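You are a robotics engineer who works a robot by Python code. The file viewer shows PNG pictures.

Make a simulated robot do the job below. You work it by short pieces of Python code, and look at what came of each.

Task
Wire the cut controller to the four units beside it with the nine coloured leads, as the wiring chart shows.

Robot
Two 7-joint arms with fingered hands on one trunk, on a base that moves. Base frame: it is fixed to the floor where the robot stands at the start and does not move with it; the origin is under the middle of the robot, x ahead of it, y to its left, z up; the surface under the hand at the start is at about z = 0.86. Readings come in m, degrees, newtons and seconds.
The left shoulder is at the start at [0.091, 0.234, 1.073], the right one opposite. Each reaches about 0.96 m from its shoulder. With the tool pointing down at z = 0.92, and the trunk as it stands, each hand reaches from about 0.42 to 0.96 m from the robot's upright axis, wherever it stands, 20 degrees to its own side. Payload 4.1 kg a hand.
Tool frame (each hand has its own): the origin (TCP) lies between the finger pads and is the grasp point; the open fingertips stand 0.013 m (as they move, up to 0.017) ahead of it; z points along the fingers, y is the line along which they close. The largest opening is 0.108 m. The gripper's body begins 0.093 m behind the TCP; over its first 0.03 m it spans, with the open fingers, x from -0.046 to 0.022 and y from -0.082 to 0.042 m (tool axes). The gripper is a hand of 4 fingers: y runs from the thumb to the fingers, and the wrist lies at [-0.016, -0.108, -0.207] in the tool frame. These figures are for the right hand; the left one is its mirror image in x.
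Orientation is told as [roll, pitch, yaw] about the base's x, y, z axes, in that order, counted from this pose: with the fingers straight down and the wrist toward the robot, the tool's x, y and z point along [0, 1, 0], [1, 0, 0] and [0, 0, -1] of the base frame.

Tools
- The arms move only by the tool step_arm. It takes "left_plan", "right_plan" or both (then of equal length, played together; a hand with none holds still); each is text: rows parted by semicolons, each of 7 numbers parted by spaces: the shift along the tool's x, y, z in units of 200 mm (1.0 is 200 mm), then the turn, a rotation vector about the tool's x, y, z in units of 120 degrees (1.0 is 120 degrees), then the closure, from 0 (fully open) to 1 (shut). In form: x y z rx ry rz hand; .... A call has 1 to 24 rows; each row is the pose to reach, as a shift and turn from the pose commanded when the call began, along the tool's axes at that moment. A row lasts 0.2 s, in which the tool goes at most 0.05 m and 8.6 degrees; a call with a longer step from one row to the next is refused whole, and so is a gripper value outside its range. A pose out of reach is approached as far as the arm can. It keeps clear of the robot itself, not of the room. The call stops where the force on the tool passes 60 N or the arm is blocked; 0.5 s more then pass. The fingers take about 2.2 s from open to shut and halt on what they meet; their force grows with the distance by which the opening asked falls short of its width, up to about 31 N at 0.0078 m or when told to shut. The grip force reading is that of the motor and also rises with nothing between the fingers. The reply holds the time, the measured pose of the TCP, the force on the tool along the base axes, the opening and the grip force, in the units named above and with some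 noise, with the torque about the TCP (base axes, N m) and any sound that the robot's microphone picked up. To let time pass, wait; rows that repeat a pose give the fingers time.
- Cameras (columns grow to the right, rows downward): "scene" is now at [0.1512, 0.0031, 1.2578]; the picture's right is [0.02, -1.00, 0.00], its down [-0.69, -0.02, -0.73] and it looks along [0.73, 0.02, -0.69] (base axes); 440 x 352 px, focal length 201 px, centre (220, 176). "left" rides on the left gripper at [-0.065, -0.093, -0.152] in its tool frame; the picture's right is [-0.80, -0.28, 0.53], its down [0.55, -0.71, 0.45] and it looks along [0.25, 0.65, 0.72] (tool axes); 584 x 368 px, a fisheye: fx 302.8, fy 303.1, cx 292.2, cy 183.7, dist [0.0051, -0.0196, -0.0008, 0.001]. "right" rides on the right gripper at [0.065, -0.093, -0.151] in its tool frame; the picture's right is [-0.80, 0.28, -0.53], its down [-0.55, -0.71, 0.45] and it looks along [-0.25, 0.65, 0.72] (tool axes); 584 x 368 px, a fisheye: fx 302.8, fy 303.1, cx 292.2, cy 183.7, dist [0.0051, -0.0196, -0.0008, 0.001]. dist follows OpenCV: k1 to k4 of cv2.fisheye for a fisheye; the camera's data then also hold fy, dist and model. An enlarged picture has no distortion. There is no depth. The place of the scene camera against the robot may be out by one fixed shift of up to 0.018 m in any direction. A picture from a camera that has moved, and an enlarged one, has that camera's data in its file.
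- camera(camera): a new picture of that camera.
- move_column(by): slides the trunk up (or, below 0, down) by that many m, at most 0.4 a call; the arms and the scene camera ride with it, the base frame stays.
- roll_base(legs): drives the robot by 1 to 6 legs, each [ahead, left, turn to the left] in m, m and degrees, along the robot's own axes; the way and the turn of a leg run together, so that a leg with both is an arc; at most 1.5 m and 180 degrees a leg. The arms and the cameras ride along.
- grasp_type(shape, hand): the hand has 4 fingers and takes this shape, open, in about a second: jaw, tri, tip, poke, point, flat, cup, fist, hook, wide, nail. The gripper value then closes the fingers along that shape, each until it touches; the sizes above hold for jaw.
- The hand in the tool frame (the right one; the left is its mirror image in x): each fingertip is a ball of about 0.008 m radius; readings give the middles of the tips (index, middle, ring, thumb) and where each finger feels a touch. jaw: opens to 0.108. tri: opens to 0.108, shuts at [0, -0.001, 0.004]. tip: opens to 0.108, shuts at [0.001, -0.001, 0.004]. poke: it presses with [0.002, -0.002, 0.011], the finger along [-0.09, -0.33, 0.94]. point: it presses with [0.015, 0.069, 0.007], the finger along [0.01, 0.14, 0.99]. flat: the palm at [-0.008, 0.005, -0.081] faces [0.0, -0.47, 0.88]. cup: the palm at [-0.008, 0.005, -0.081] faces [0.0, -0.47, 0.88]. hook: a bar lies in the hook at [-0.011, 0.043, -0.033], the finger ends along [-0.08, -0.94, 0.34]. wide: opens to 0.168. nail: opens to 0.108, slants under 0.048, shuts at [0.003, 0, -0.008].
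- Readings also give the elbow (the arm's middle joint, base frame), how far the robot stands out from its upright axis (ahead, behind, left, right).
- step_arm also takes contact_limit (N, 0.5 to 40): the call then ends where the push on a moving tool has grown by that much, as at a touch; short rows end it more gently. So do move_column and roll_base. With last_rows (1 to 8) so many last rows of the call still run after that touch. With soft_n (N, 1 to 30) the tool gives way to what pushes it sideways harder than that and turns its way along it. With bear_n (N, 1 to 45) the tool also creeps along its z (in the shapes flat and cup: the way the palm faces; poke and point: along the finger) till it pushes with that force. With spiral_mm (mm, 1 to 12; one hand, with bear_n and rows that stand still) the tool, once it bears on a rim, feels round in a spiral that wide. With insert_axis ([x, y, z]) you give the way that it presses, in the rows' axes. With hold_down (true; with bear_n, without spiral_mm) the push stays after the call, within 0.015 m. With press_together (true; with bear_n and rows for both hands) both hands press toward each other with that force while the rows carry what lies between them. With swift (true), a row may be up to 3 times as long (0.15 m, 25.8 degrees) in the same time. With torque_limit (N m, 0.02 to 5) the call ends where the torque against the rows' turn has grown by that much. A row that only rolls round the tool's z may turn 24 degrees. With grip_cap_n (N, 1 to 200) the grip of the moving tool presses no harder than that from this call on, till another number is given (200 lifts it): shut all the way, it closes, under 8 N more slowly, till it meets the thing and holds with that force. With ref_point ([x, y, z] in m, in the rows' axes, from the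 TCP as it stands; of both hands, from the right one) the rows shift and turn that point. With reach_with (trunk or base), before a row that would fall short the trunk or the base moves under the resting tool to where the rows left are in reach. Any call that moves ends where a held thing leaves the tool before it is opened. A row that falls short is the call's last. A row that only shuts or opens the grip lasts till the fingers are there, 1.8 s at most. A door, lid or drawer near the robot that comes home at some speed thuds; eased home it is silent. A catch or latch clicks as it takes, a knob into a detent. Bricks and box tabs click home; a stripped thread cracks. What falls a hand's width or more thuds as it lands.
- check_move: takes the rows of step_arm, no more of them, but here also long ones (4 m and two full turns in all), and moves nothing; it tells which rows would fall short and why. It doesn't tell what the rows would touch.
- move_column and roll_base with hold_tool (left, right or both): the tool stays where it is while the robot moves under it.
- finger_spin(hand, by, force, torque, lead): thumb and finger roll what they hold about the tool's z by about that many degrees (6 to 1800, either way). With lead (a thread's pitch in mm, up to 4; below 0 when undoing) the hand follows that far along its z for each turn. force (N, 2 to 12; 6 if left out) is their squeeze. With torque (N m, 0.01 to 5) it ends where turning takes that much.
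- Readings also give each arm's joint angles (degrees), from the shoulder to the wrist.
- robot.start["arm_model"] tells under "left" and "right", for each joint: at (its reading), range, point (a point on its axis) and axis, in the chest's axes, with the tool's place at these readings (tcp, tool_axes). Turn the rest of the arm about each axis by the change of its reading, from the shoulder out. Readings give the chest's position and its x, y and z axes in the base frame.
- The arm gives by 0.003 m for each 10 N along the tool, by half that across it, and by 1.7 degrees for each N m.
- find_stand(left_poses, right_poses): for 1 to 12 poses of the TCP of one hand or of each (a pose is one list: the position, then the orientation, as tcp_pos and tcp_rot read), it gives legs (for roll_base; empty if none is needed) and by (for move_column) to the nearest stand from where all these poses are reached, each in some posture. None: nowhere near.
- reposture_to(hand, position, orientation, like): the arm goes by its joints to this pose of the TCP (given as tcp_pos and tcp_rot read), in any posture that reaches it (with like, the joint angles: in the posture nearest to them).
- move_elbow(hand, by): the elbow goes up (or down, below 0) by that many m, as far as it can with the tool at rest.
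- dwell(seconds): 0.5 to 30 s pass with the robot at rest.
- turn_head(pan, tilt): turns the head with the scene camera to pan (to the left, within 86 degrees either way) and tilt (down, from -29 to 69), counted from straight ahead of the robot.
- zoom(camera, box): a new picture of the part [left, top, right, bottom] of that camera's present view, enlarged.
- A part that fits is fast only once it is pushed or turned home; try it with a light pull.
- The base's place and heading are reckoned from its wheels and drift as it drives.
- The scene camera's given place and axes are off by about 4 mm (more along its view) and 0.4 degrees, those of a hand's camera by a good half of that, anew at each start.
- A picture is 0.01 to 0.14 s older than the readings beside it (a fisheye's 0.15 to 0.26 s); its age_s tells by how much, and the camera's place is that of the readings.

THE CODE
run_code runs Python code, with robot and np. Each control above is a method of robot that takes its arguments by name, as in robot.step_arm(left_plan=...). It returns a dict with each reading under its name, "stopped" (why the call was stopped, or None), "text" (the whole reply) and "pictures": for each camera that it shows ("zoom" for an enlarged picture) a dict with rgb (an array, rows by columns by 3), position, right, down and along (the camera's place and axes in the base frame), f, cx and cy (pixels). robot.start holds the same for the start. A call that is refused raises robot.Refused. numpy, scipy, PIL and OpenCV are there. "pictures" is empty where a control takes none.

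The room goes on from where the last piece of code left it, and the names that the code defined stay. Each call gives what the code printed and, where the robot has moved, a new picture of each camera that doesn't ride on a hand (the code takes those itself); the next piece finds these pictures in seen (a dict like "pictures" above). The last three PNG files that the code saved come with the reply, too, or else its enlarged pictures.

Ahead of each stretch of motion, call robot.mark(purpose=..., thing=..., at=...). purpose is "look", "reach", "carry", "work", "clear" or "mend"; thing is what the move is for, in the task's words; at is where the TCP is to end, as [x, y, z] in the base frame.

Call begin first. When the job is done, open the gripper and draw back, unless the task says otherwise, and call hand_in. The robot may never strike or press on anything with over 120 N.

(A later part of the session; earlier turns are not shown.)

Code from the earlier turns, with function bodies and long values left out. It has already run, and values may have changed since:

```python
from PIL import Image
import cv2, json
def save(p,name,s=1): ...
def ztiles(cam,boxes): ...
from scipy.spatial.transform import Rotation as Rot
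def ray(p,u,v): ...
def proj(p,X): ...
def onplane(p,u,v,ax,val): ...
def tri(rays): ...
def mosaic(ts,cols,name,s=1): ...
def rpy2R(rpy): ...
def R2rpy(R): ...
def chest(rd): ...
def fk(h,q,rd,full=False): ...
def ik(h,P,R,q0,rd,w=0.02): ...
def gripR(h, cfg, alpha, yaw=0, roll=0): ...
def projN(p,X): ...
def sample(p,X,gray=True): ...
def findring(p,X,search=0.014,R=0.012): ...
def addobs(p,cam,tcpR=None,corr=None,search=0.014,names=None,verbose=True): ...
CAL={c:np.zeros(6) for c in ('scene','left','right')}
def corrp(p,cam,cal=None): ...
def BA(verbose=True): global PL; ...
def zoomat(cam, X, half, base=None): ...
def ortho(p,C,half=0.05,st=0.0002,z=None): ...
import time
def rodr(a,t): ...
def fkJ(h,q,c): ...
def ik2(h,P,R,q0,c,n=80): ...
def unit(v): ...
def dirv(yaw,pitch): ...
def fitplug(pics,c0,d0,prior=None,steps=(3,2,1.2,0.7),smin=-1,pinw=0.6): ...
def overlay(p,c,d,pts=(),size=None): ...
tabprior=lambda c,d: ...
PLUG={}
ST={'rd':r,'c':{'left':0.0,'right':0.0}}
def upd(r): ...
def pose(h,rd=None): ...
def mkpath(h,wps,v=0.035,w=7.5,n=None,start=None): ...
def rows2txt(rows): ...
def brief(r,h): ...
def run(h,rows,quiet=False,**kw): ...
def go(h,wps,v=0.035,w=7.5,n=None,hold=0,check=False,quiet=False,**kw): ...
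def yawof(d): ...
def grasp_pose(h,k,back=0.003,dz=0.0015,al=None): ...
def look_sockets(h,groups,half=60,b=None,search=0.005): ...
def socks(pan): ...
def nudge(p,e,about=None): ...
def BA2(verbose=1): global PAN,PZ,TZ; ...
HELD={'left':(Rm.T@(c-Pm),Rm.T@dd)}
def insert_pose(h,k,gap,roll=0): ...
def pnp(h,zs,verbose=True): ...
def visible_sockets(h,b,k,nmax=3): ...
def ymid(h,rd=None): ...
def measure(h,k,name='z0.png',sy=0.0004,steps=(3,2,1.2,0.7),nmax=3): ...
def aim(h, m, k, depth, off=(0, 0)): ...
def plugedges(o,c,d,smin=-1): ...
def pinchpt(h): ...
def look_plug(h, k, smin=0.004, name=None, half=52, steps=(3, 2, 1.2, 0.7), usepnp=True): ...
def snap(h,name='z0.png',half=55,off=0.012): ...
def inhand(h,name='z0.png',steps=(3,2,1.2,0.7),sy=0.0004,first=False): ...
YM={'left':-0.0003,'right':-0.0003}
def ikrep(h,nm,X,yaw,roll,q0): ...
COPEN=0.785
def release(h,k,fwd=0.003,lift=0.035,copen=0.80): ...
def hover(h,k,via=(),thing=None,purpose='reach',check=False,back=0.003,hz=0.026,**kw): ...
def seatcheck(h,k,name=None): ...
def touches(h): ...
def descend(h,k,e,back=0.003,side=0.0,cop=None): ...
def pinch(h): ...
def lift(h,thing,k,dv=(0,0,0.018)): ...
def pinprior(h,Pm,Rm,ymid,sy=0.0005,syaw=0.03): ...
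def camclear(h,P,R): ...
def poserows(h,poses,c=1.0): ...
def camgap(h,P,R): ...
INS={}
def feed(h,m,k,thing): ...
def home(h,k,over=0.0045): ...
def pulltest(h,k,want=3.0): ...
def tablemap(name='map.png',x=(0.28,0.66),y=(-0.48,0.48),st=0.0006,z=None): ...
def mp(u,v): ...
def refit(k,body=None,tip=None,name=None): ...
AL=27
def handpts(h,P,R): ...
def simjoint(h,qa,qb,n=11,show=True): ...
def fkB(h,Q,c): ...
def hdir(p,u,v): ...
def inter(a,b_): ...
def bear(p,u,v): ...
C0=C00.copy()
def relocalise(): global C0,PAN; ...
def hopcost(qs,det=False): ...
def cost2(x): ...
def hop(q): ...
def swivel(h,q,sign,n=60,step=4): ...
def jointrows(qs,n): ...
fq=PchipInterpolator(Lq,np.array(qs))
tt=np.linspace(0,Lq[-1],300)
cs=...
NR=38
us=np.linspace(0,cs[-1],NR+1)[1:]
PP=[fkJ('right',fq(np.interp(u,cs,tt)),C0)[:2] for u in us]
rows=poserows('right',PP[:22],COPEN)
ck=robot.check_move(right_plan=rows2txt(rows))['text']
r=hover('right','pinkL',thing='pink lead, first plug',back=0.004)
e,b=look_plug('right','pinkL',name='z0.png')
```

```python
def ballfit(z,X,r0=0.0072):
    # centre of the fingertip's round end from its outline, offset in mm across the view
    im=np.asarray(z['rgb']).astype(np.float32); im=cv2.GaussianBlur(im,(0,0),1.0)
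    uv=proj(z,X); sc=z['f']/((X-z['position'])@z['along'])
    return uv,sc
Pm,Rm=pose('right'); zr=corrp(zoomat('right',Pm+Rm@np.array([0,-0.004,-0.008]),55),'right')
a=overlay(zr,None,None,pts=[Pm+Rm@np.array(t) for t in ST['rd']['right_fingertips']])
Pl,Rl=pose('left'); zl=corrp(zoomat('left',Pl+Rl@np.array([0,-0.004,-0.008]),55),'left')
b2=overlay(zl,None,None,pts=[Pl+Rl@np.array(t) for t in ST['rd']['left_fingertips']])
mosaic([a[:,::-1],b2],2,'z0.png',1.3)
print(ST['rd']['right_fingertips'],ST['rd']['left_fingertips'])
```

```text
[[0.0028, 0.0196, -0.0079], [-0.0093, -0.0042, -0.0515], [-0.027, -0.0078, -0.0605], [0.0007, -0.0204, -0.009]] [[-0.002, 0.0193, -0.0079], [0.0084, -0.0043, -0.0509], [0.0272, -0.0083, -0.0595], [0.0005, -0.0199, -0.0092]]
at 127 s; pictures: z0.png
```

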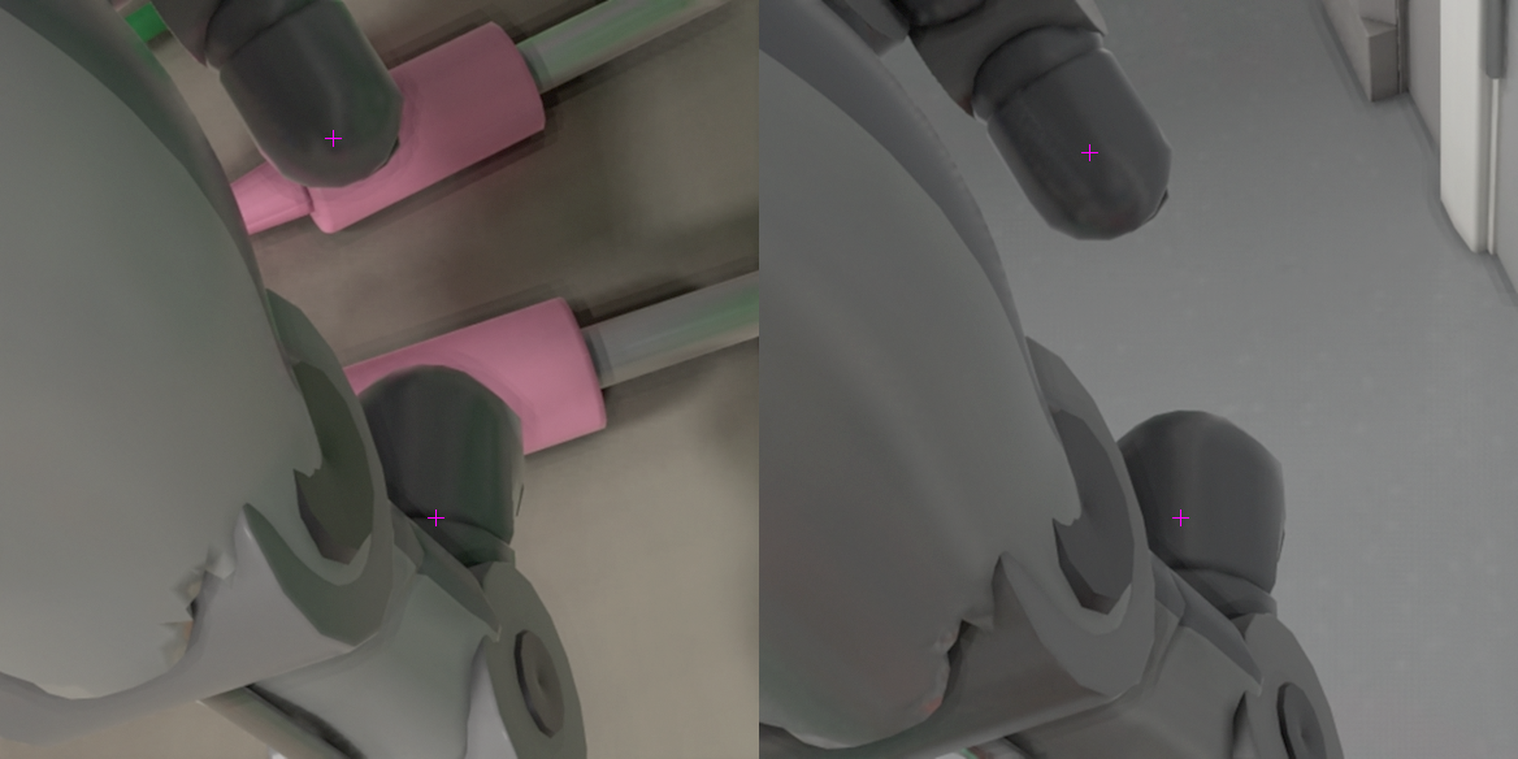

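```python
zl=robot.zoom(camera='left',box=[200,150,360,310])['pictures']['zoom']; zr=robot.zoom(camera='right',box=[224,150,384,310])['pictures']['zoom']
print([(z['f'],z['cx'],z['cy']) for z in (zl,zr)])
A=np.asarray(zl['rgb']).astype(np.uint8); B=np.asarray(zr['rgb'])[:,::-1].astype(np.uint8)
ea=cv2.Canny(cv2.GaussianBlur(A,(0,0),1),15,40); eb=cv2.Canny(cv2.GaussianBlur(B,(0,0),1),15,40)
mosaic([np.dstack([ea,eb,0*ea]),A//2+B//2],2,'z0.png',1.3)
def camtool(h,p=None):
    p=p or robot.camera(camera=h)['pictures'][h]; Pm,Rm=pose(h); return Rm.T@(p['position']-Pm),Rm.T@np.c_[p['right'],p['down'],p['along']]
for h in ('left','right'):
    p=robot.camera(camera=h)['pictures'][h]; print(h,'raw',*camtool(h,p),'corr',*camtool(h,corrp(p,h)),sep='\n')
```

```text
[(1012.5, 338.6, 118.3), (1012.5, 246.4, 118.3)]
left
raw
[-0.0652 -0.0936 -0.1506]
[[-0.7977  0.5485  0.2504]
 [-0.2819 -0.7064  0.6492]
 [ 0.5329  0.4474  0.7182]]
corr
[-0.0637 -0.0936 -0.1507]
[[-0.7982  0.5479  0.2502]
 [-0.2806 -0.7059  0.6503]
 [ 0.5328  0.449   0.7172]]
right
raw
[ 0.0646 -0.0907 -0.1504]
[[-0.7985 -0.5488 -0.2473]
 [ 0.2832 -0.7052  0.65  ]
 [-0.5311  0.4489  0.7185]]
corr
[ 0.0641 -0.0893 -0.1515]
[[-0.7988 -0.5486 -0.2467]
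 [ 0.2836 -0.7052  0.6498]
 [-0.5304  0.4491  0.7189]]
at 127 s; pictures: z0.png
```

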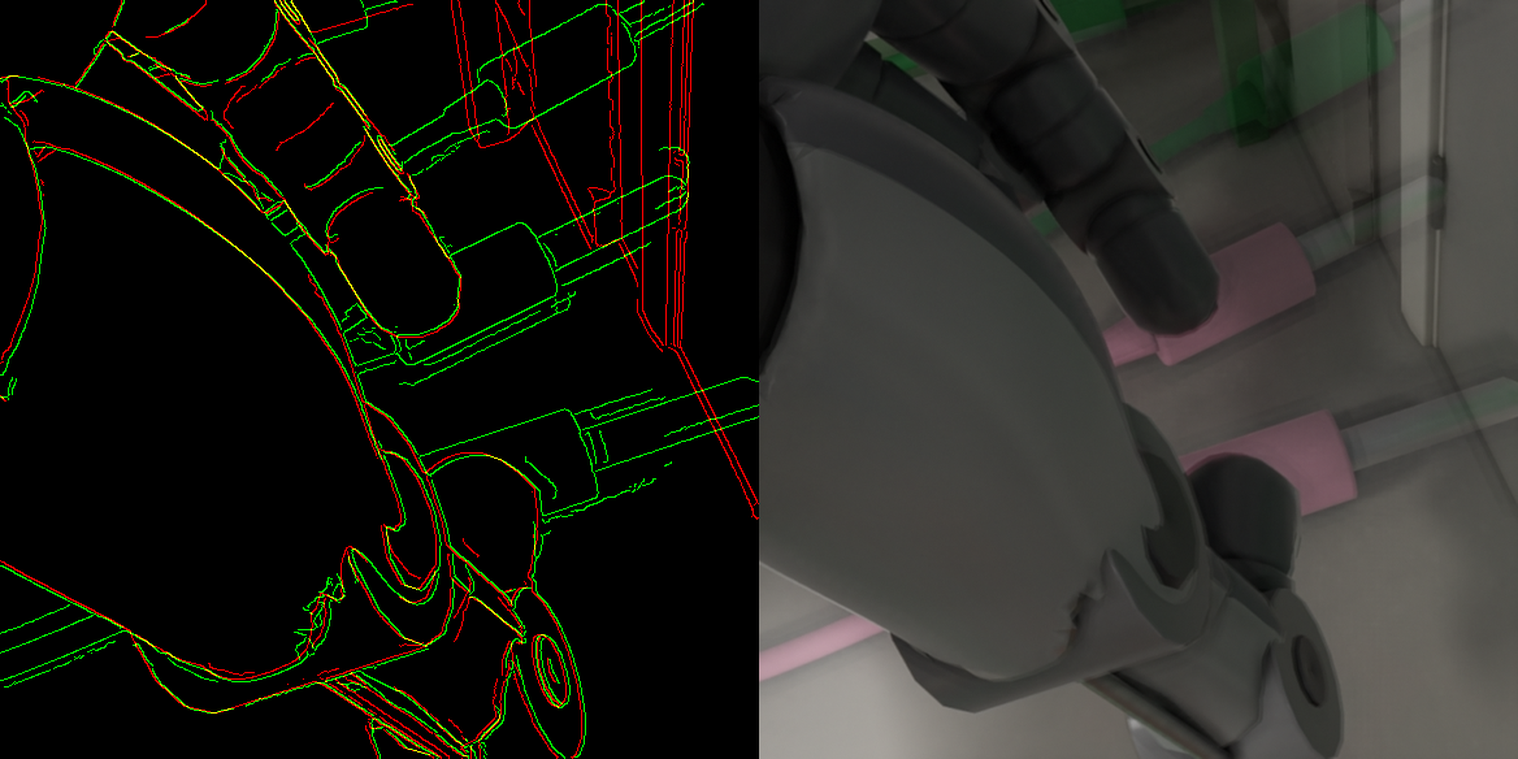

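```python
def avgcam(h,corr):
    L=[camtool(h,(lambda p:corrp(p,h) if corr else p)(robot.camera(camera=h)['pictures'][h])) for _ in range(4)]
    return np.mean([l[0] for l in L],0),Rot.from_matrix([l[1] for l in L]).mean().as_matrix()
_,AXL=avgcam('left',True); Mx=np.diag([-1.,1,1])
for h,pos,ax in (('left',np.array([-0.0648,-0.0936,-0.1507]),AXL),('right',np.array([0.0648,-0.0936,-0.1507]),Mx@AXL@Mx)):
    p0,A0=avgcam(h,False); CAL[h]=np.r_[A0.T@(pos-p0),Rot.from_matrix(A0.T@ax).as_rotvec()]; print(h,CAL[h]*1000)
e,b=look_plug('right','pinkL',name='z1.png')
def clearance(h,k,back=0.004):
    # side shift (toward the thumb) that keeps the index knuckle off a neighbouring plug
    c,d=PLUG[k]; R=gripR(h,'I',AL,yawof(d)); need=0
    for n,(c2,d2) in PLUG.items():
        if n==k: continue
        for s in np.linspace(-0.014,0.014,5):
            v=c2+s*d2-(c-back*d); al_,la=v@d,v@R[:,1]
            if -0.022<al_<0.008 and 0<la<0.06: need=max(need,0.0495-la)
            if -0.028<al_<0.008 and -0.062<la<0: print('THUMB side neighbour',n,round(la,3))
    return need
def descend(h,k,e,back=0.004,shift=None):
    cop=ST['c'][h]; shift=clearance(h,k,back) if shift is None else shift
    P,R=grasp_pose(h,k,back=back,dz=0.0035); P=P-e[:3]; yv=R[:,1]; print('shift %.1f mm'%(shift*1000))
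    if shift>0.003: w=[(P+[0,0,0.011]-0.002*yv,R,cop),(P+[0,0,0.0045]-0.003*yv,R,cop),(P+[0,0,0.003]-shift*0.85*yv,R,cop),(P-shift*yv,R,cop)]
    else: w=[(P+[0,0,0.007]-shift*yv,R,cop),(P-shift*yv,R,cop)]
    r=go(h,w,v=0.007,quiet=True)
    Pm,Rm=pose(h); dP=w[-1][0]-Pm; dP[2]=0; dP=np.clip(dP,-0.002,0.002); print('xy error',np.round(dP*1000,1))
    fw=np.r_[PLUG[k][1][:2],0]
    return run(h,np.array([np.r_[Rm.T@(dP*0.6-0.001*fw),0,0,0,cop]]*5),bear_n=3)
r=descend('right','pinkL',e); z=snap('right')
```

```text
left [-0.3767  0.1941  0.0694  1.3334 -0.6415 -1.2514]
right [-0.7741  1.8064 -2.1872 -0.7065  3.0304  0.9257]
pnp [('ARGON', 72), ('AIR', 72), ('OXYGEN', 72)] [-1.78 -0.7  -1.02  0.08  0.24  2.55] res 0.4
pinkL moved mm [ 0.  -0.1 -0. ] yaw -0.1 -> -0.1 n 45
shift 17.7 mm
xy error [ 1.2 -0.3  0. ]
right t 130.1 stop None pos [0.5621, -0.2714, 0.8606] rot [27.1, 0.1, -90.3] F [0.1, 0.2, 1.2] T [-0.01, 0.0, 0.0] gap 0.0229 grip 0.0
   q [74.5, 93.8, -82.9, 96.5, -124.1, 70.8, -50.1] elbow [0.155, -0.2674, 1.1524]
   | left_mean force: [-0.15, 0.05, -0.16]
   | right_mean force: [0.2, -0.01, 0.58]
   | right_touch: [-, -, -, [-0.0049, -0.0127, -0.0013]]
   | right joints allow a turn about the tool's z of: [360.0, -80.0]
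at 130 s; pictures: scene, z1.png, z0.png
```

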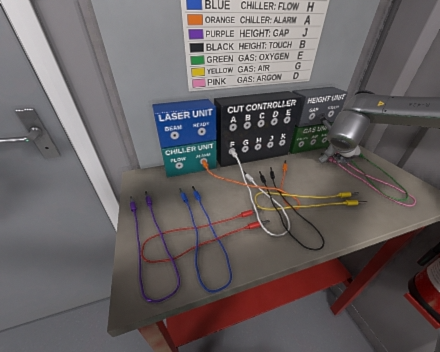

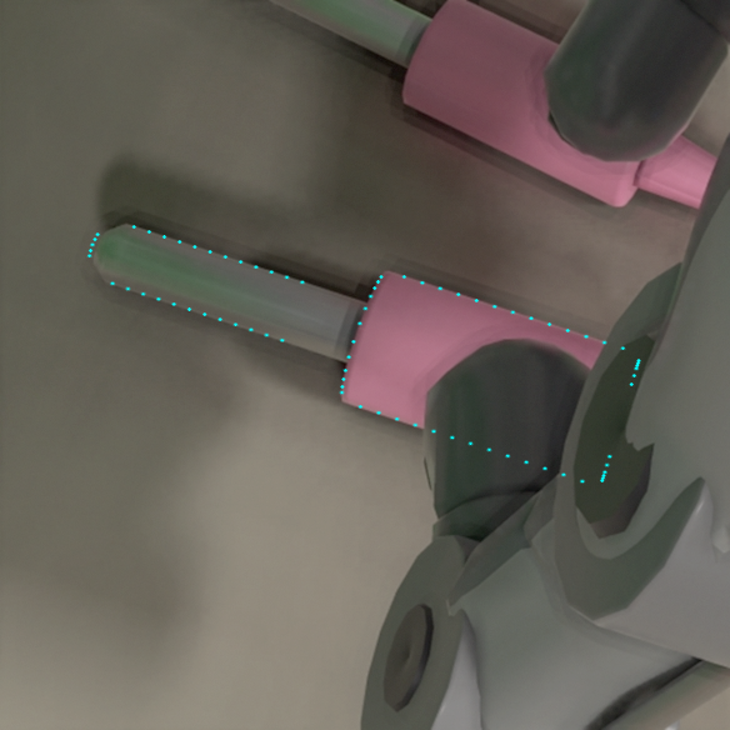

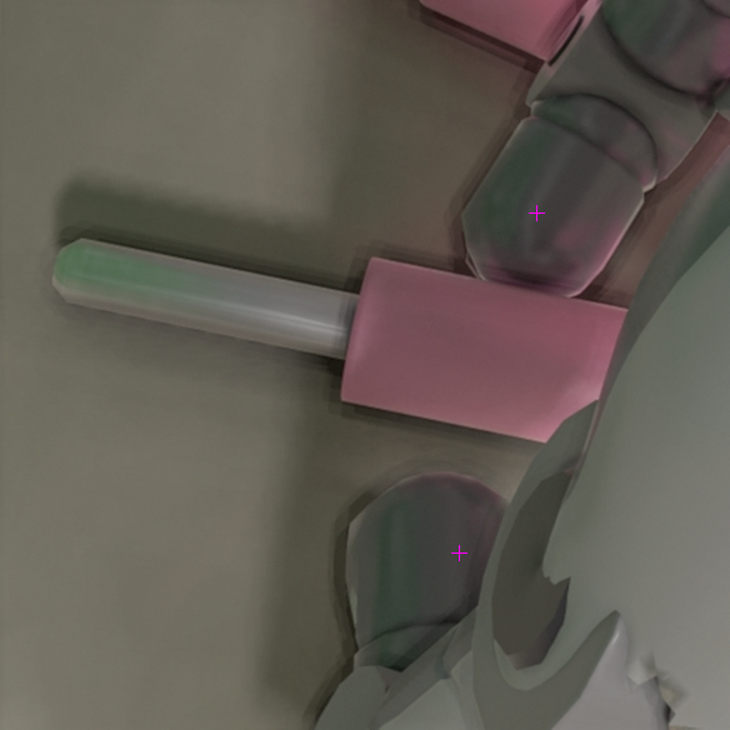

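```python
def pinch(h,want=0.0045):
    Pm,Rm=pose(h); G=gripR(h,'I',AL); fw=Rm@(G.T@[1,0,0]); dn=Rm@(G.T@[0,0,-1]); pp=Pm+Rm@pinchpt(h); cop=ST['c'][h]
    z=corrp(zoomat(h,pp+0.02*fw,55),h); zc=(pp+0.002*dn)[2]; best=None
    for lat in (0,0.005):
        c,d,n=fitplug([z],pp+0.002*dn+0.002*fw+lat*Rm[:,1],unit([*fw[:2],0]),lambda c,d:[(c[2]-zc)/0.0003,d[2]/0.004],steps=(4,3,2,1.2,0.7),smin=-0.004,pinw=1)
        if best is None or n>best[2]: best=(c,d,n)
    c,d,n=best; ahead=(c-pp)@d; dy=(yawof(d)-yawof(fw)+180)%360-180
    print('before pinch: centre ahead %.1f mm, lateral %.1f, yaw diff %.1f, n %d'%(ahead*1000,(c-pp)@Rm[:,1]*1000,dy,n))
    Image.fromarray(overlay(z,c,d)).resize((584,584)).save('z1.png')
    if n<25: ahead=want; dy=0
    sh=Rm.T@(np.clip(ahead-want,-0.007,0.004)*d*1.15); rv=Rm.T@[0,0,np.clip(dy*0.7,-6,6)]
    rows=[np.r_[sh*0.5,rv*0.5,cop],np.r_[sh,rv,cop]]+[np.r_[sh,rv,1.0]]*4
    return run(h,np.array(rows),bear_n=3,grip_cap_n=5)
r=pinch('right')
lift('right','pink lead to gas ARGON','ARGON')
```

```text
before pinch: centre ahead -0.2 mm, lateral 4.2, yaw diff 6.6, n 50
right t 132.0 stop None pos [0.5575, -0.2721, 0.8603] rot [27.3, -0.1, -85.6] F [0.5, 0.1, 1.9] T [0.03, -0.01, -0.01] gap 0.012 grip 3.1
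   q [73.5, 96.0, -83.0, 97.9, -124.4, 66.2, -53.3] elbow [0.14, -0.2706, 1.1573]
   | left_mean force: [0.09, -0.08, 0.0]
   | right_mean force: [0.16, -0.01, 3.77]
   | right_touch: [[0.0005, 0.0069, -0.0063], -, -, [0.0002, -0.0071, -0.0061]]
   | right joints allow a turn about the tool's z of: [360.0, -70.0]
right t 133.5 stop None pos [0.5571, -0.2721, 0.8789] rot [27.3, -0.1, -85.6] F [-0.5, -0.2, 0.0] T [0.01, 0.0, 0.04] gap 0.0103 grip 11.6
   q [74.6, 96.9, -82.0, 98.2, -123.1, 67.6, -55.0] elbow [0.1373, -0.2697, 1.1615]
   | right_touch: [[0.002, 0.0078, -0.007], -, -, [0.0007, -0.0073, -0.0076]]
   | right joints allow a turn about the tool's z of: [360.0, -70.0]
held: ahead of pinch 4.1, below 5.7 mm, alpha 25.3, yaw 1.5, n 17 tips [ 0.0031  0.0113 -0.0076] [ 0.0021 -0.0121 -0.0098]
at 134 s; pictures: scene, z1.png, z0.png
```

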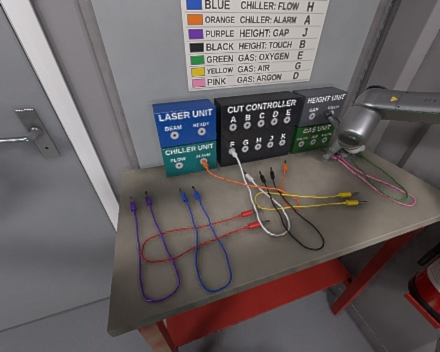

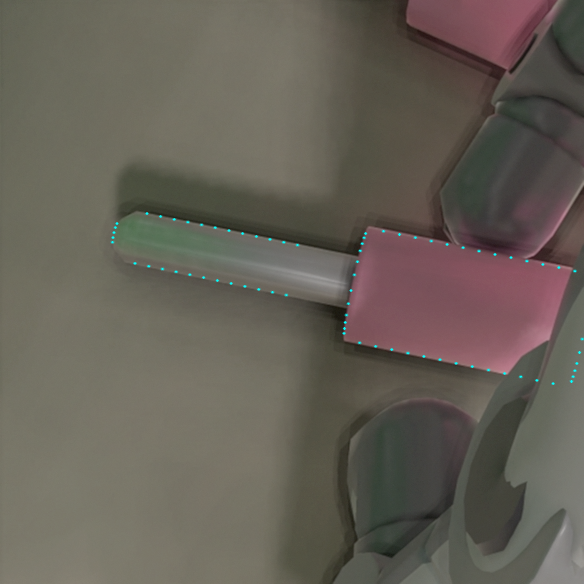

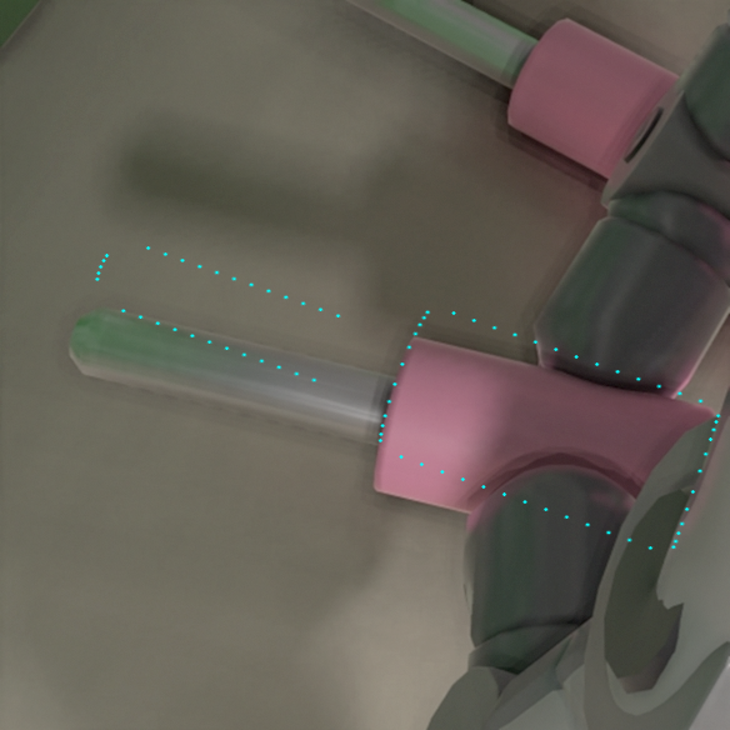

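```python
def coarse(p,c,d,smin=0.004,da=0.005,dl=0.004,dang=14,lat=None):
    im=cv2.GaussianBlur(np.sqrt(np.asarray(p['rgb']).astype(np.float32)+4),(0,0),2.0)
    gx=cv2.Sobel(im,cv2.CV_32F,1,0); gy=cv2.Sobel(im,cv2.CV_32F,0,1); H,W=im.shape[:2]
    n=unit(np.cross(d,c-p['position'])) if lat is None else lat; best=(-1,)
    for ang in np.radians(np.arange(-dang,dang+.1,1.0)):
        d2=d*np.cos(ang)+n*np.sin(ang); P,N,K=plugedges(p['position'],c,d2); ok=K[:,1]>=smin; P,N,K=P[ok],N[ok],K[ok]
        nn=projN(p,P+N*1e-4)-projN(p,P); nn/=np.linalg.norm(nn,axis=1)[:,None]
        A,L=np.meshgrid(np.arange(-da,da+1e-5,0.0005),np.arange(-dl,dl+1e-5,0.0003)); off=A.reshape(-1,1)*d2+L.reshape(-1,1)*n
        uv=projN(p,(P[None]+off[:,None]).reshape(-1,3)).reshape(len(off),-1,2).astype(int); u=uv[...,0].clip(0,W-1); v=uv[...,1].clip(0,H-1)
        g=gx[v,u]*nn[None,:,0,None]+gy[v,u]*nn[None,:,1,None]; lum=g.mean(2,keepdims=True)
        sc=np.minimum(np.sqrt(lum[...,0]**2+4*((g-lum)**2).sum(2)),2.5).sum(1); i=np.argmax(sc)
        if sc[i]>best[0]: best=(sc[i],c+off[i],d2)
    return best[1],best[2]
_fit=fitplug if '_fit' not in globals() else _fit
def fitplug(pics,c0,d0,prior=None,steps=(3,2,1.2,0.7),smin=-1,pinw=0.6,lat=None):
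    if steps[0]>=3 and len(pics)==1:
        lat=unit(np.cross([0,0,1],d0)) if lat is None else lat
        c0,d0=coarse(pics[0],np.array(c0),np.array(d0),smin,lat=lat); steps=(1.2,0.8,0.6)
    return _fit(pics,c0,d0,prior,steps,smin,pinw)
t0=time.time(); inhand('right','z0.png',first=True); print(time.time()-t0)
```

```text
held: ahead of pinch 4.8, below 8.4 mm, alpha 25.9, yaw -5.9, n 36 tips [ 0.0031  0.0113 -0.0076] [ 0.0021 -0.0121 -0.0098]
2.705825090408325
at 134 s; pictures: z0.png
```

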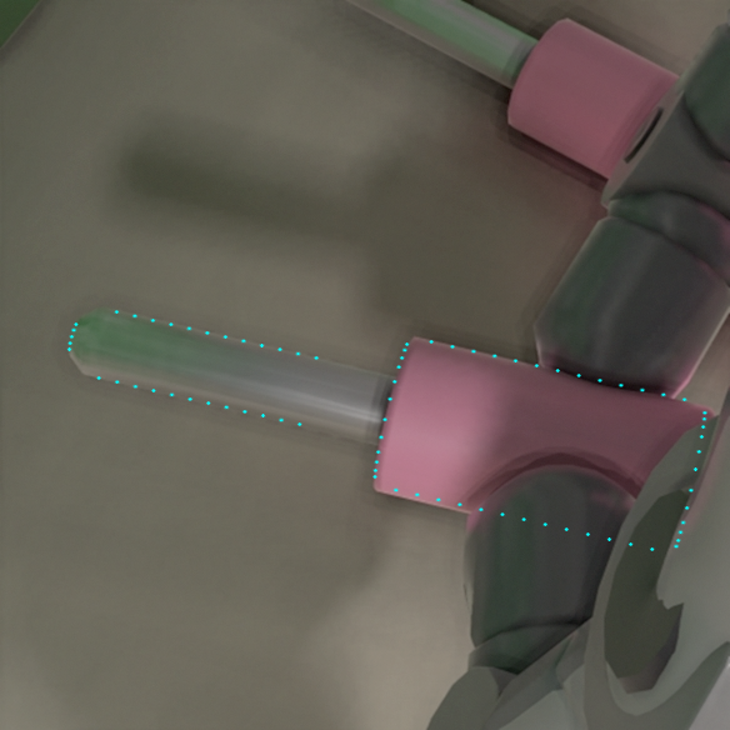

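```python
h='right'; Pm,Rm=pose(h); ct,dt=HELD[h]; print(ct,dt)
p=robot.camera(camera=h)['pictures'][h]; print(*camtool(h,corrp(p,h)))
z=corrp(zoomat(h,Pm+Rm@(ct+0.016*dt),48),h)
c,d,n=_fit([z],Pm+Rm@ct,Rm@dt,None,(1.2,0.8,0.6,0.5),0.004,1); print('free',Rm.T@(c-Pm),Rm.T@d,n)
Image.fromarray(overlay(z,c,d,pts=[Pm+Rm@np.array(t) for t in ST['rd']['right_fingertips']])).resize((876,876)).save('z0.png')
zs=corrp(zoomat('scene',c,29),'scene'); Image.fromarray(overlay(zs,c,d)).resize((880,704)).save('z1.png')
```

```text
[ 0.0032 -0.0005  0.001 ] [ 0.8934 -0.1036  0.4371]
[ 0.0635 -0.0961 -0.1493] [[-0.7975 -0.5483 -0.2521]
 [ 0.2798 -0.706   0.6506]
 [-0.5346  0.4483  0.7163]]
free [ 0.005  -0.0052 -0.0064] [ 0.8632 -0.0484  0.5026] 38
at 134 s; pictures: z0.png, z1.png
```

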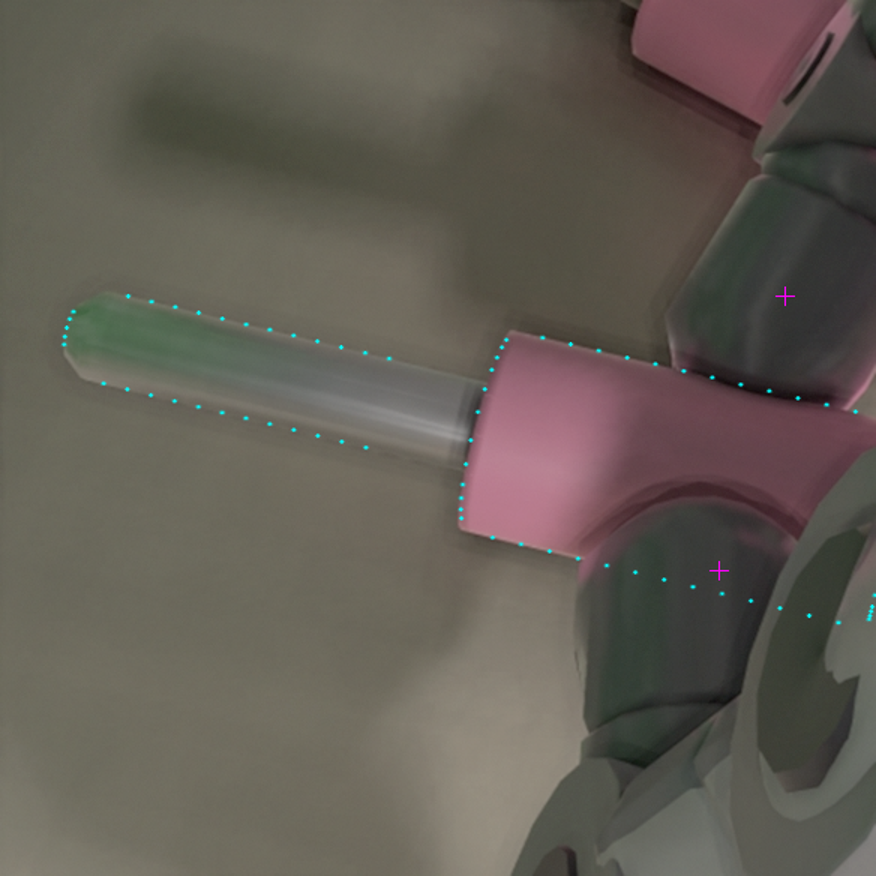

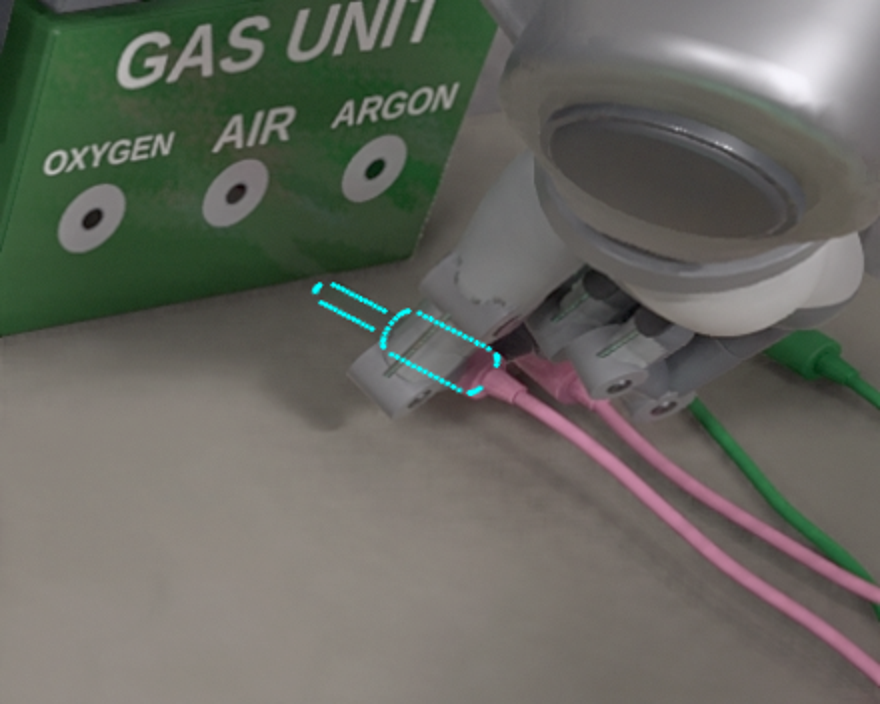

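```python
rc=robot.camera(camera='right'); print(list(rc.keys())); print(rc.get('time_s'),rc.get('right_tcp_pos'),rc.get('right_tcp_rot'),'stored',ST['rd']['time_s'],ST['rd']['right_tcp_pos'],ST['rd']['right_tcp_rot'])
print(rc['text'][:600])
```

```text
['stopped', 'text', 'taken', 'pictures']
None None None stored 133.5 [0.5571, -0.2721, 0.8789] [27.3, -0.1, -85.6]
taken
at 134 s; pictures: none, as the robot has not moved
```

```python
r=upd(robot.dwell(seconds=0.5)); brief(r,'right')
for h in ('right','left'):
    p=robot.camera(camera=h)['pictures'][h]; print(h,p['position'],camtool(h,p)[0],camtool(h,corrp(p,h))[0])
```

```text
right t 134.0 stop None pos [0.5571, -0.2721, 0.8788] rot [27.3, -0.1, -85.6] F [0.1, 0.0, -0.8] T [0.02, -0.01, 0.01] gap 0.01 grip 12.1
   q [74.6, 96.8, -82.0, 98.2, -123.1, 67.5, -55.0] elbow [0.1373, -0.2697, 1.1615]
   | left_mean force: [-0.32, -0.39, -0.13]
   | right_mean force: [-0.33, 0.02, 0.09]
   | right_touch: [[0.0019, 0.0071, -0.007], -, -, [0.0001, -0.007, -0.008]]
right [ 0.5379 -0.1798  1.04  ] [ 0.0633 -0.0932 -0.1489] [ 0.0635 -0.0961 -0.1493]
left [0.4621 0.687  1.1433] [-0.065  -0.0936 -0.1507] [-0.0645 -0.0936 -0.1508]
at 134 s; pictures: scene
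```

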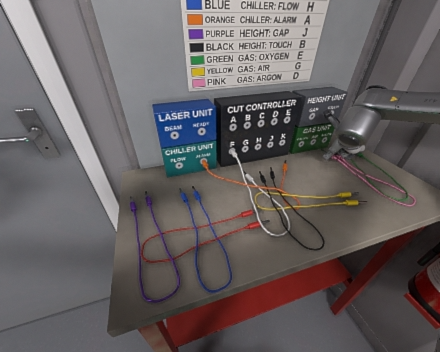

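```python
MOUNT={'left':(np.array([-0.0648,-0.0936,-0.1507]),AXL),'right':(np.array([0.0648,-0.0936,-0.1507]),Mx@AXL@Mx)}
p0,A0=avgcam('right',False); CAL['right']=np.r_[A0.T@(MOUNT['right'][0]-p0),Rot.from_matrix(A0.T@MOUNT['right'][1]).as_rotvec()]; print(CAL['right']*1000)
def sync(h):
    b=robot.camera(camera=h)['pictures'][h]; p=corrp(b,h)
    R=Rot.from_matrix(np.c_[p['right'],p['down'],p['along']]@MOUNT[h][1].T).as_matrix(); P=p['position']-R@MOUNT[h][0]
    d=P-pose(h)[0]
    if np.linalg.norm(d)>0.0008: print('settled by',np.round(d*1000,1))
    rd=dict(ST['rd']); rd[h+'_tcp_pos']=P.tolist(); rd[h+'_tcp_rot']=R2rpy(R).tolist(); ST['rd']=rd
def synced(f):
    def g(h,*a,**k):
        if h!='scene': sync(h)
        return f(h,*a,**k)
    return g
measure,inhand,look_plug,snap,pinch,seatcheck=[synced(f) for f in (measure,inhand,look_plug,snap,pinch,seatcheck)]
inhand('right','z0.png',first=True)
```

```text
[-0.3645 -1.3578 -1.8995 -0.2786  1.0727  1.6279]
held: ahead of pinch 5.2, below 2.5 mm, alpha 28.3, yaw -4.0, n 34 tips [ 0.0031  0.0113 -0.0076] [ 0.0016 -0.0116 -0.0092]
at 134 s; pictures: z0.png
```

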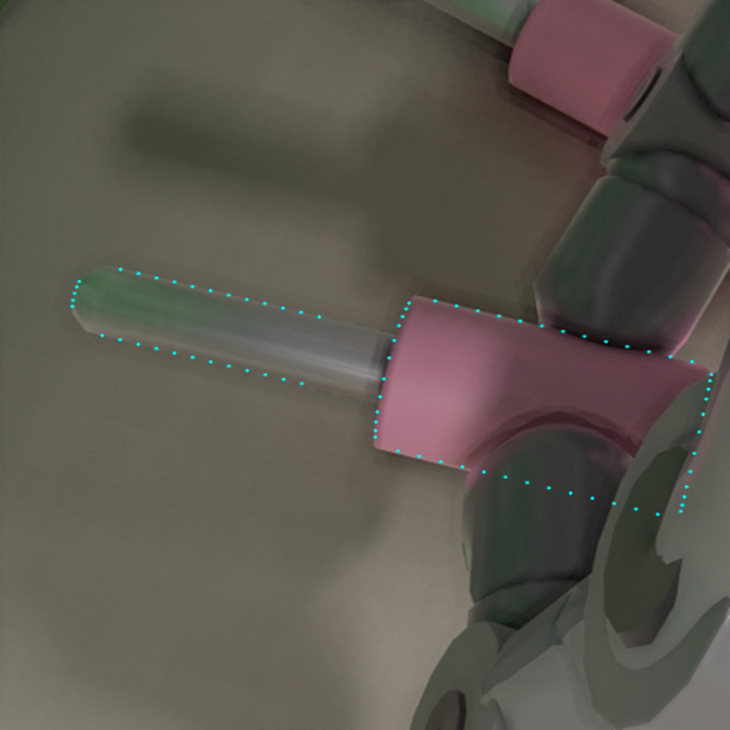

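```python
def pinprior(h,Pm,Rm,ymid,sy=0.0005,syaw=0.03):
    return lambda c,d:[((Rm.T@(c-0.003*d-Pm))[1]-YM[h])/sy,((Rm.T@d)[1]+0.03)/0.05]
P,R=insert_pose('right','ARGON',0.008)
r=go('right',[(P+[-0.018,0.004,0.002],R),(P,R)],v=0.018,hold=2)
m=measure('right','ARGON'); camclear('right',*aim('right',m,'ARGON',0.03))
```

```text
right t 135.5 stop None pos [0.582, -0.3072, 0.893] rot [28.0, 0.3, -94.1] F [-0.3, -0.2, 0.4] T [-0.01, -0.02, 0.0] gap 0.0101 grip 11.6
   q [75.7, 92.7, -80.6, 88.2, -121.6, 71.9, -55.0] elbow [0.1625, -0.2621, 1.1561]
   | left_mean force: [-0.16, 0.4, 0.14]
   | right_mean force: [0.11, 0.03, 0.07]
   | right_touch: [[0.0017, 0.007, -0.0066], -, -, [0.0003, -0.0074, -0.0078]]
   | right joints allow a turn about the tool's z of: [360.0, -70.0]
settled by [ 1.5 -0.   2.2]
pnp [('ARGON', 72), ('AIR', 72), ('TOUCH', 72)] [-2.51  0.73 -1.6   1.7   1.94  2.75] res 0.4
tool (array([ 0.0058, -0.0007, -0.0042]), array([ 0.882 , -0.0704,  0.466 ])) n 43 | tip-socket mm [-9.32 -0.   -1.01] yaw,pitch 0.07 0.18
camera housing: gap to panel 9.0 mm, lowest z 1.051, optical centre gap 22.3
at 136 s; pictures: scene, z0.png
```

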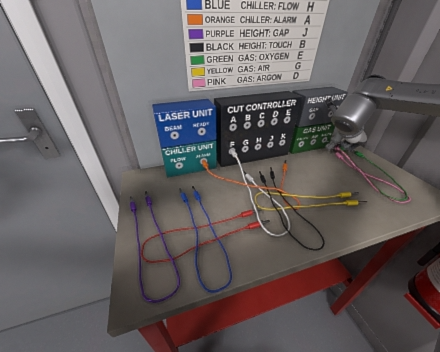

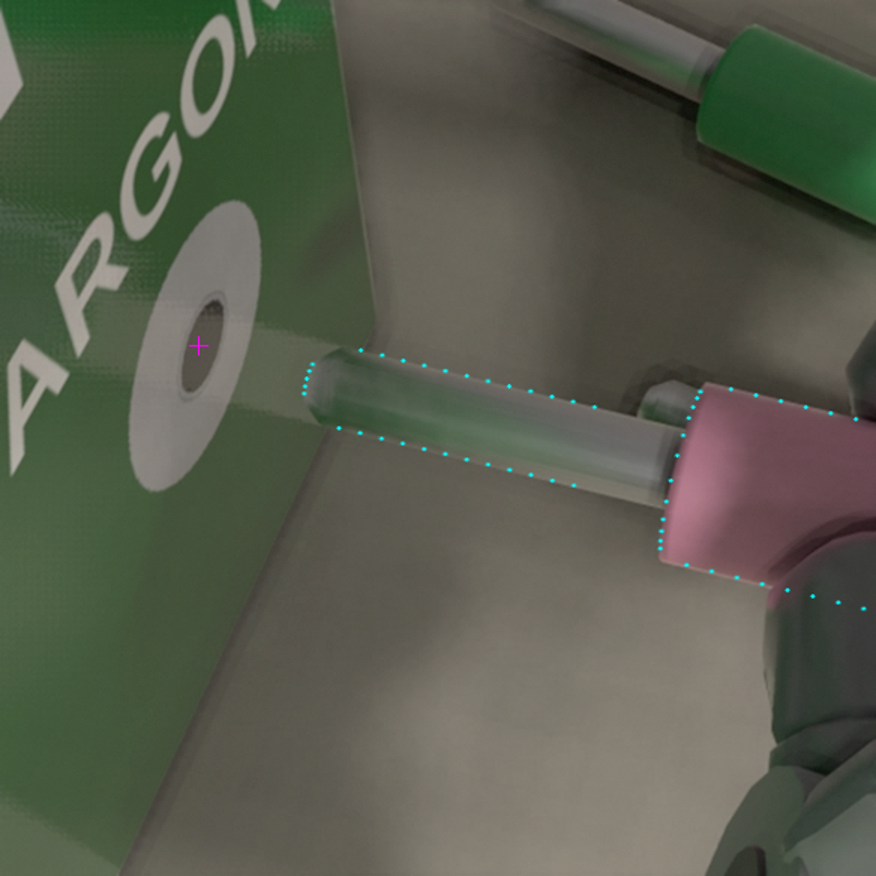

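```python
r=upd(robot.dwell(seconds=0.5)); print(r['right_tcp_pos'],r['time_s'])
m=measure('right','ARGON')
```

```text
[0.5819, -0.3073, 0.8929] 136.0
settled by [1.5 0.1 2.1]
pnp [('ARGON', 72), ('AIR', 72), ('TOUCH', 72)] [-2.38  0.64 -1.66  1.58  1.46  2.41] res 0.4
tool (array([ 0.0058, -0.0006, -0.0041]), array([ 0.8829, -0.0702,  0.4643])) n 44 | tip-socket mm [-9.31 -0.12 -1.2 ] yaw,pitch 0.04 0.34
at 136 s; pictures: scene, z0.png
```

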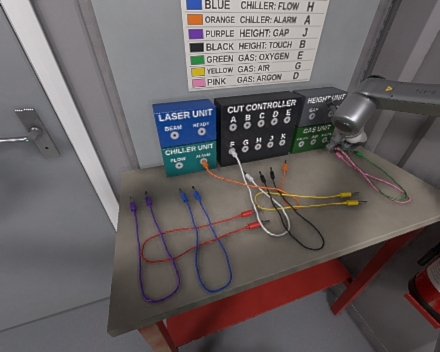

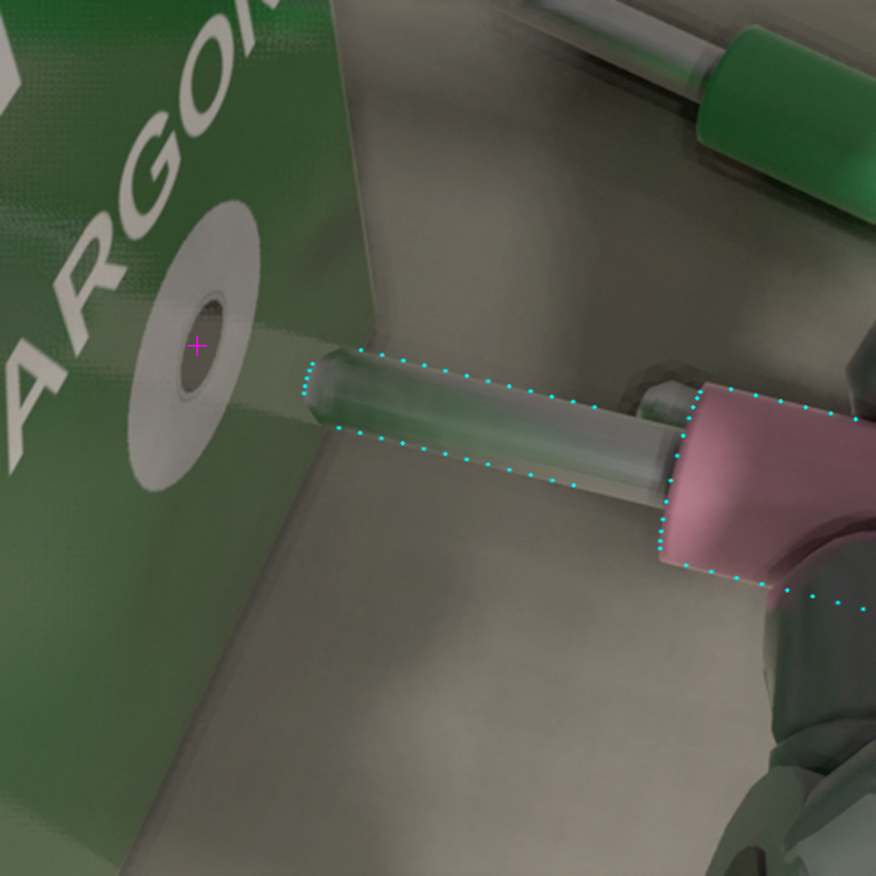

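```python
def insert(h,m,k,thing,over=0.007):
    if not feed(h,m,k,thing):
        snap(h,'z0.png'); print('FEED NOT CLEAN'); return False
    INS[h]['dep']=0.012
    r=home(h,k,over); snap(h,'z0.png')
    return 'snap' in r['text']
ok=insert('right',m,'ARGON','pink plug'); print(ok)
```

```text
right t 138.3 stop None pos [0.6018, -0.3074, 0.8953] rot [28.0, 0.1, -94.2] F [-1.8, 0.0, -1.0] T [0.0, 0.0, -0.01] gap 0.0101 grip 16.6
   q [76.1, 90.0, -80.0, 84.0, -121.5, 71.9, -56.7] elbow [0.1788, -0.2589, 1.1516]
   | right_touch: [[0.0021, 0.0075, -0.0065], -, -, [0.0008, -0.0073, -0.0079]]
   | right joints allow a turn about the tool's z of: [270.0, -70.0]
depth by readings 9.2 mm
lean 0.0 cam gap 11.6
right t 141.0 stop None pos [0.6249, -0.3065, 0.8939] rot [27.8, 0.2, -94.2] F [-15.9, 1.6, -2.8] T [-0.07, -0.1, 0.08] gap 0.0097 grip 26.2
   q [76.3, 86.5, -79.6, 79.1, -121.6, 71.7, -58.6] elbow [0.2013, -0.2531, 1.1453]
   | left_mean force: [0.03, 0.22, 0.02]
   | right_mean force: [-16.11, 3.16, -2.83]
   | right_touch: [[0.0021, 0.0056, -0.0066], -, -, [0.0028, -0.0067, -0.0048]]
   | right joints allow a turn about the tool's z of: [100.0, -70.0]
   | heard: snap
settled by [-0.1 -0.7  3.7]
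True
at 141 s; pictures: scene, z0.png
```

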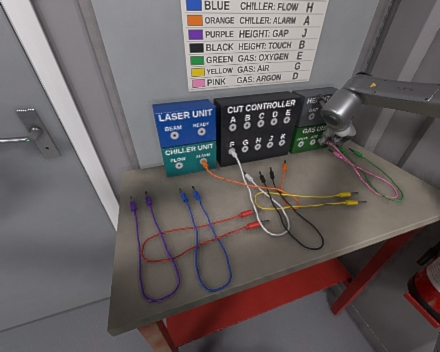

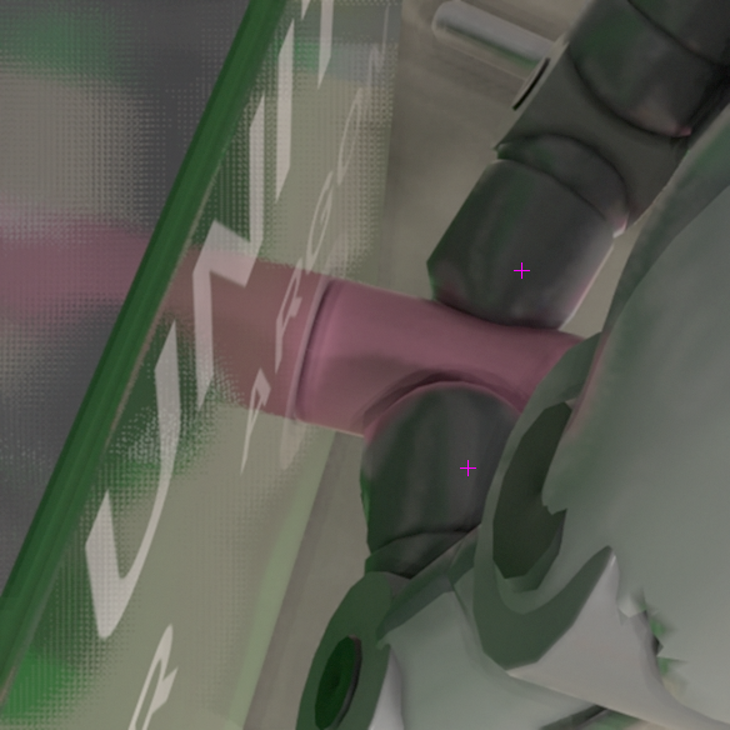

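```python
def finish(h,k,copen=0.80):
    P0=pose(h)[0]; r=pulltest(h,k,want=3.5); F=r[h+'_mean force'][0]; snap(h,'z1.png')
    print('pull %.1f N'%F)
    if F<1.0: print('PULL TOO LOW'); return False
    release(h,k,fwd=F/2250+0.0007,copen=copen); return True
if finish('right','ARGON'):
    del PLUG['pinkL']
    for k in ('whiteL','orangeR'): PLUG.pop(k,None)
    snap('right','z0.png',half=80); tablemap()
```

```text
right t 142.7 stop None pos [0.6228, -0.3064, 0.8952] rot [28.0, 0.3, -94.0] F [4.8, -1.7, -1.3] T [0.03, 0.02, 0.02] gap 0.0086 grip 26.2
   q [76.3, 87.3, -79.5, 80.2, -121.6, 71.7, -58.1] elbow [0.1974, -0.2518, 1.1456]
   | left_mean force: [0.08, -0.13, -0.13]
   | right_mean force: [3.7, -1.8, -0.49]
   | right_touch: [[0.0018, 0.0066, -0.0072], -, -, [0.0024, -0.0059, -0.0061]]
   | right joints allow a turn about the tool's z of: [110.0, -70.0]
settled by [ 0.9 -0.1  1.7]
pull 3.7 N
right t 145.4 stop None pos [0.5905, -0.305, 0.9253] rot [28.1, 0.3, -94.1] F [0.2, 0.2, 0.2] T [-0.03, -0.02, 0.01] gap 0.022 grip 0.0
   q [77.8, 92.4, -78.3, 86.2, -120.4, 74.7, -58.6] elbow [0.1658, -0.262, 1.1596]
   | right joints allow a turn about the tool's z of: [270.0, -70.0]
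settled by [ 2.2 -0.9  3.6]
at 145 s; pictures: scene, z1.png, z0.png, map.png
```

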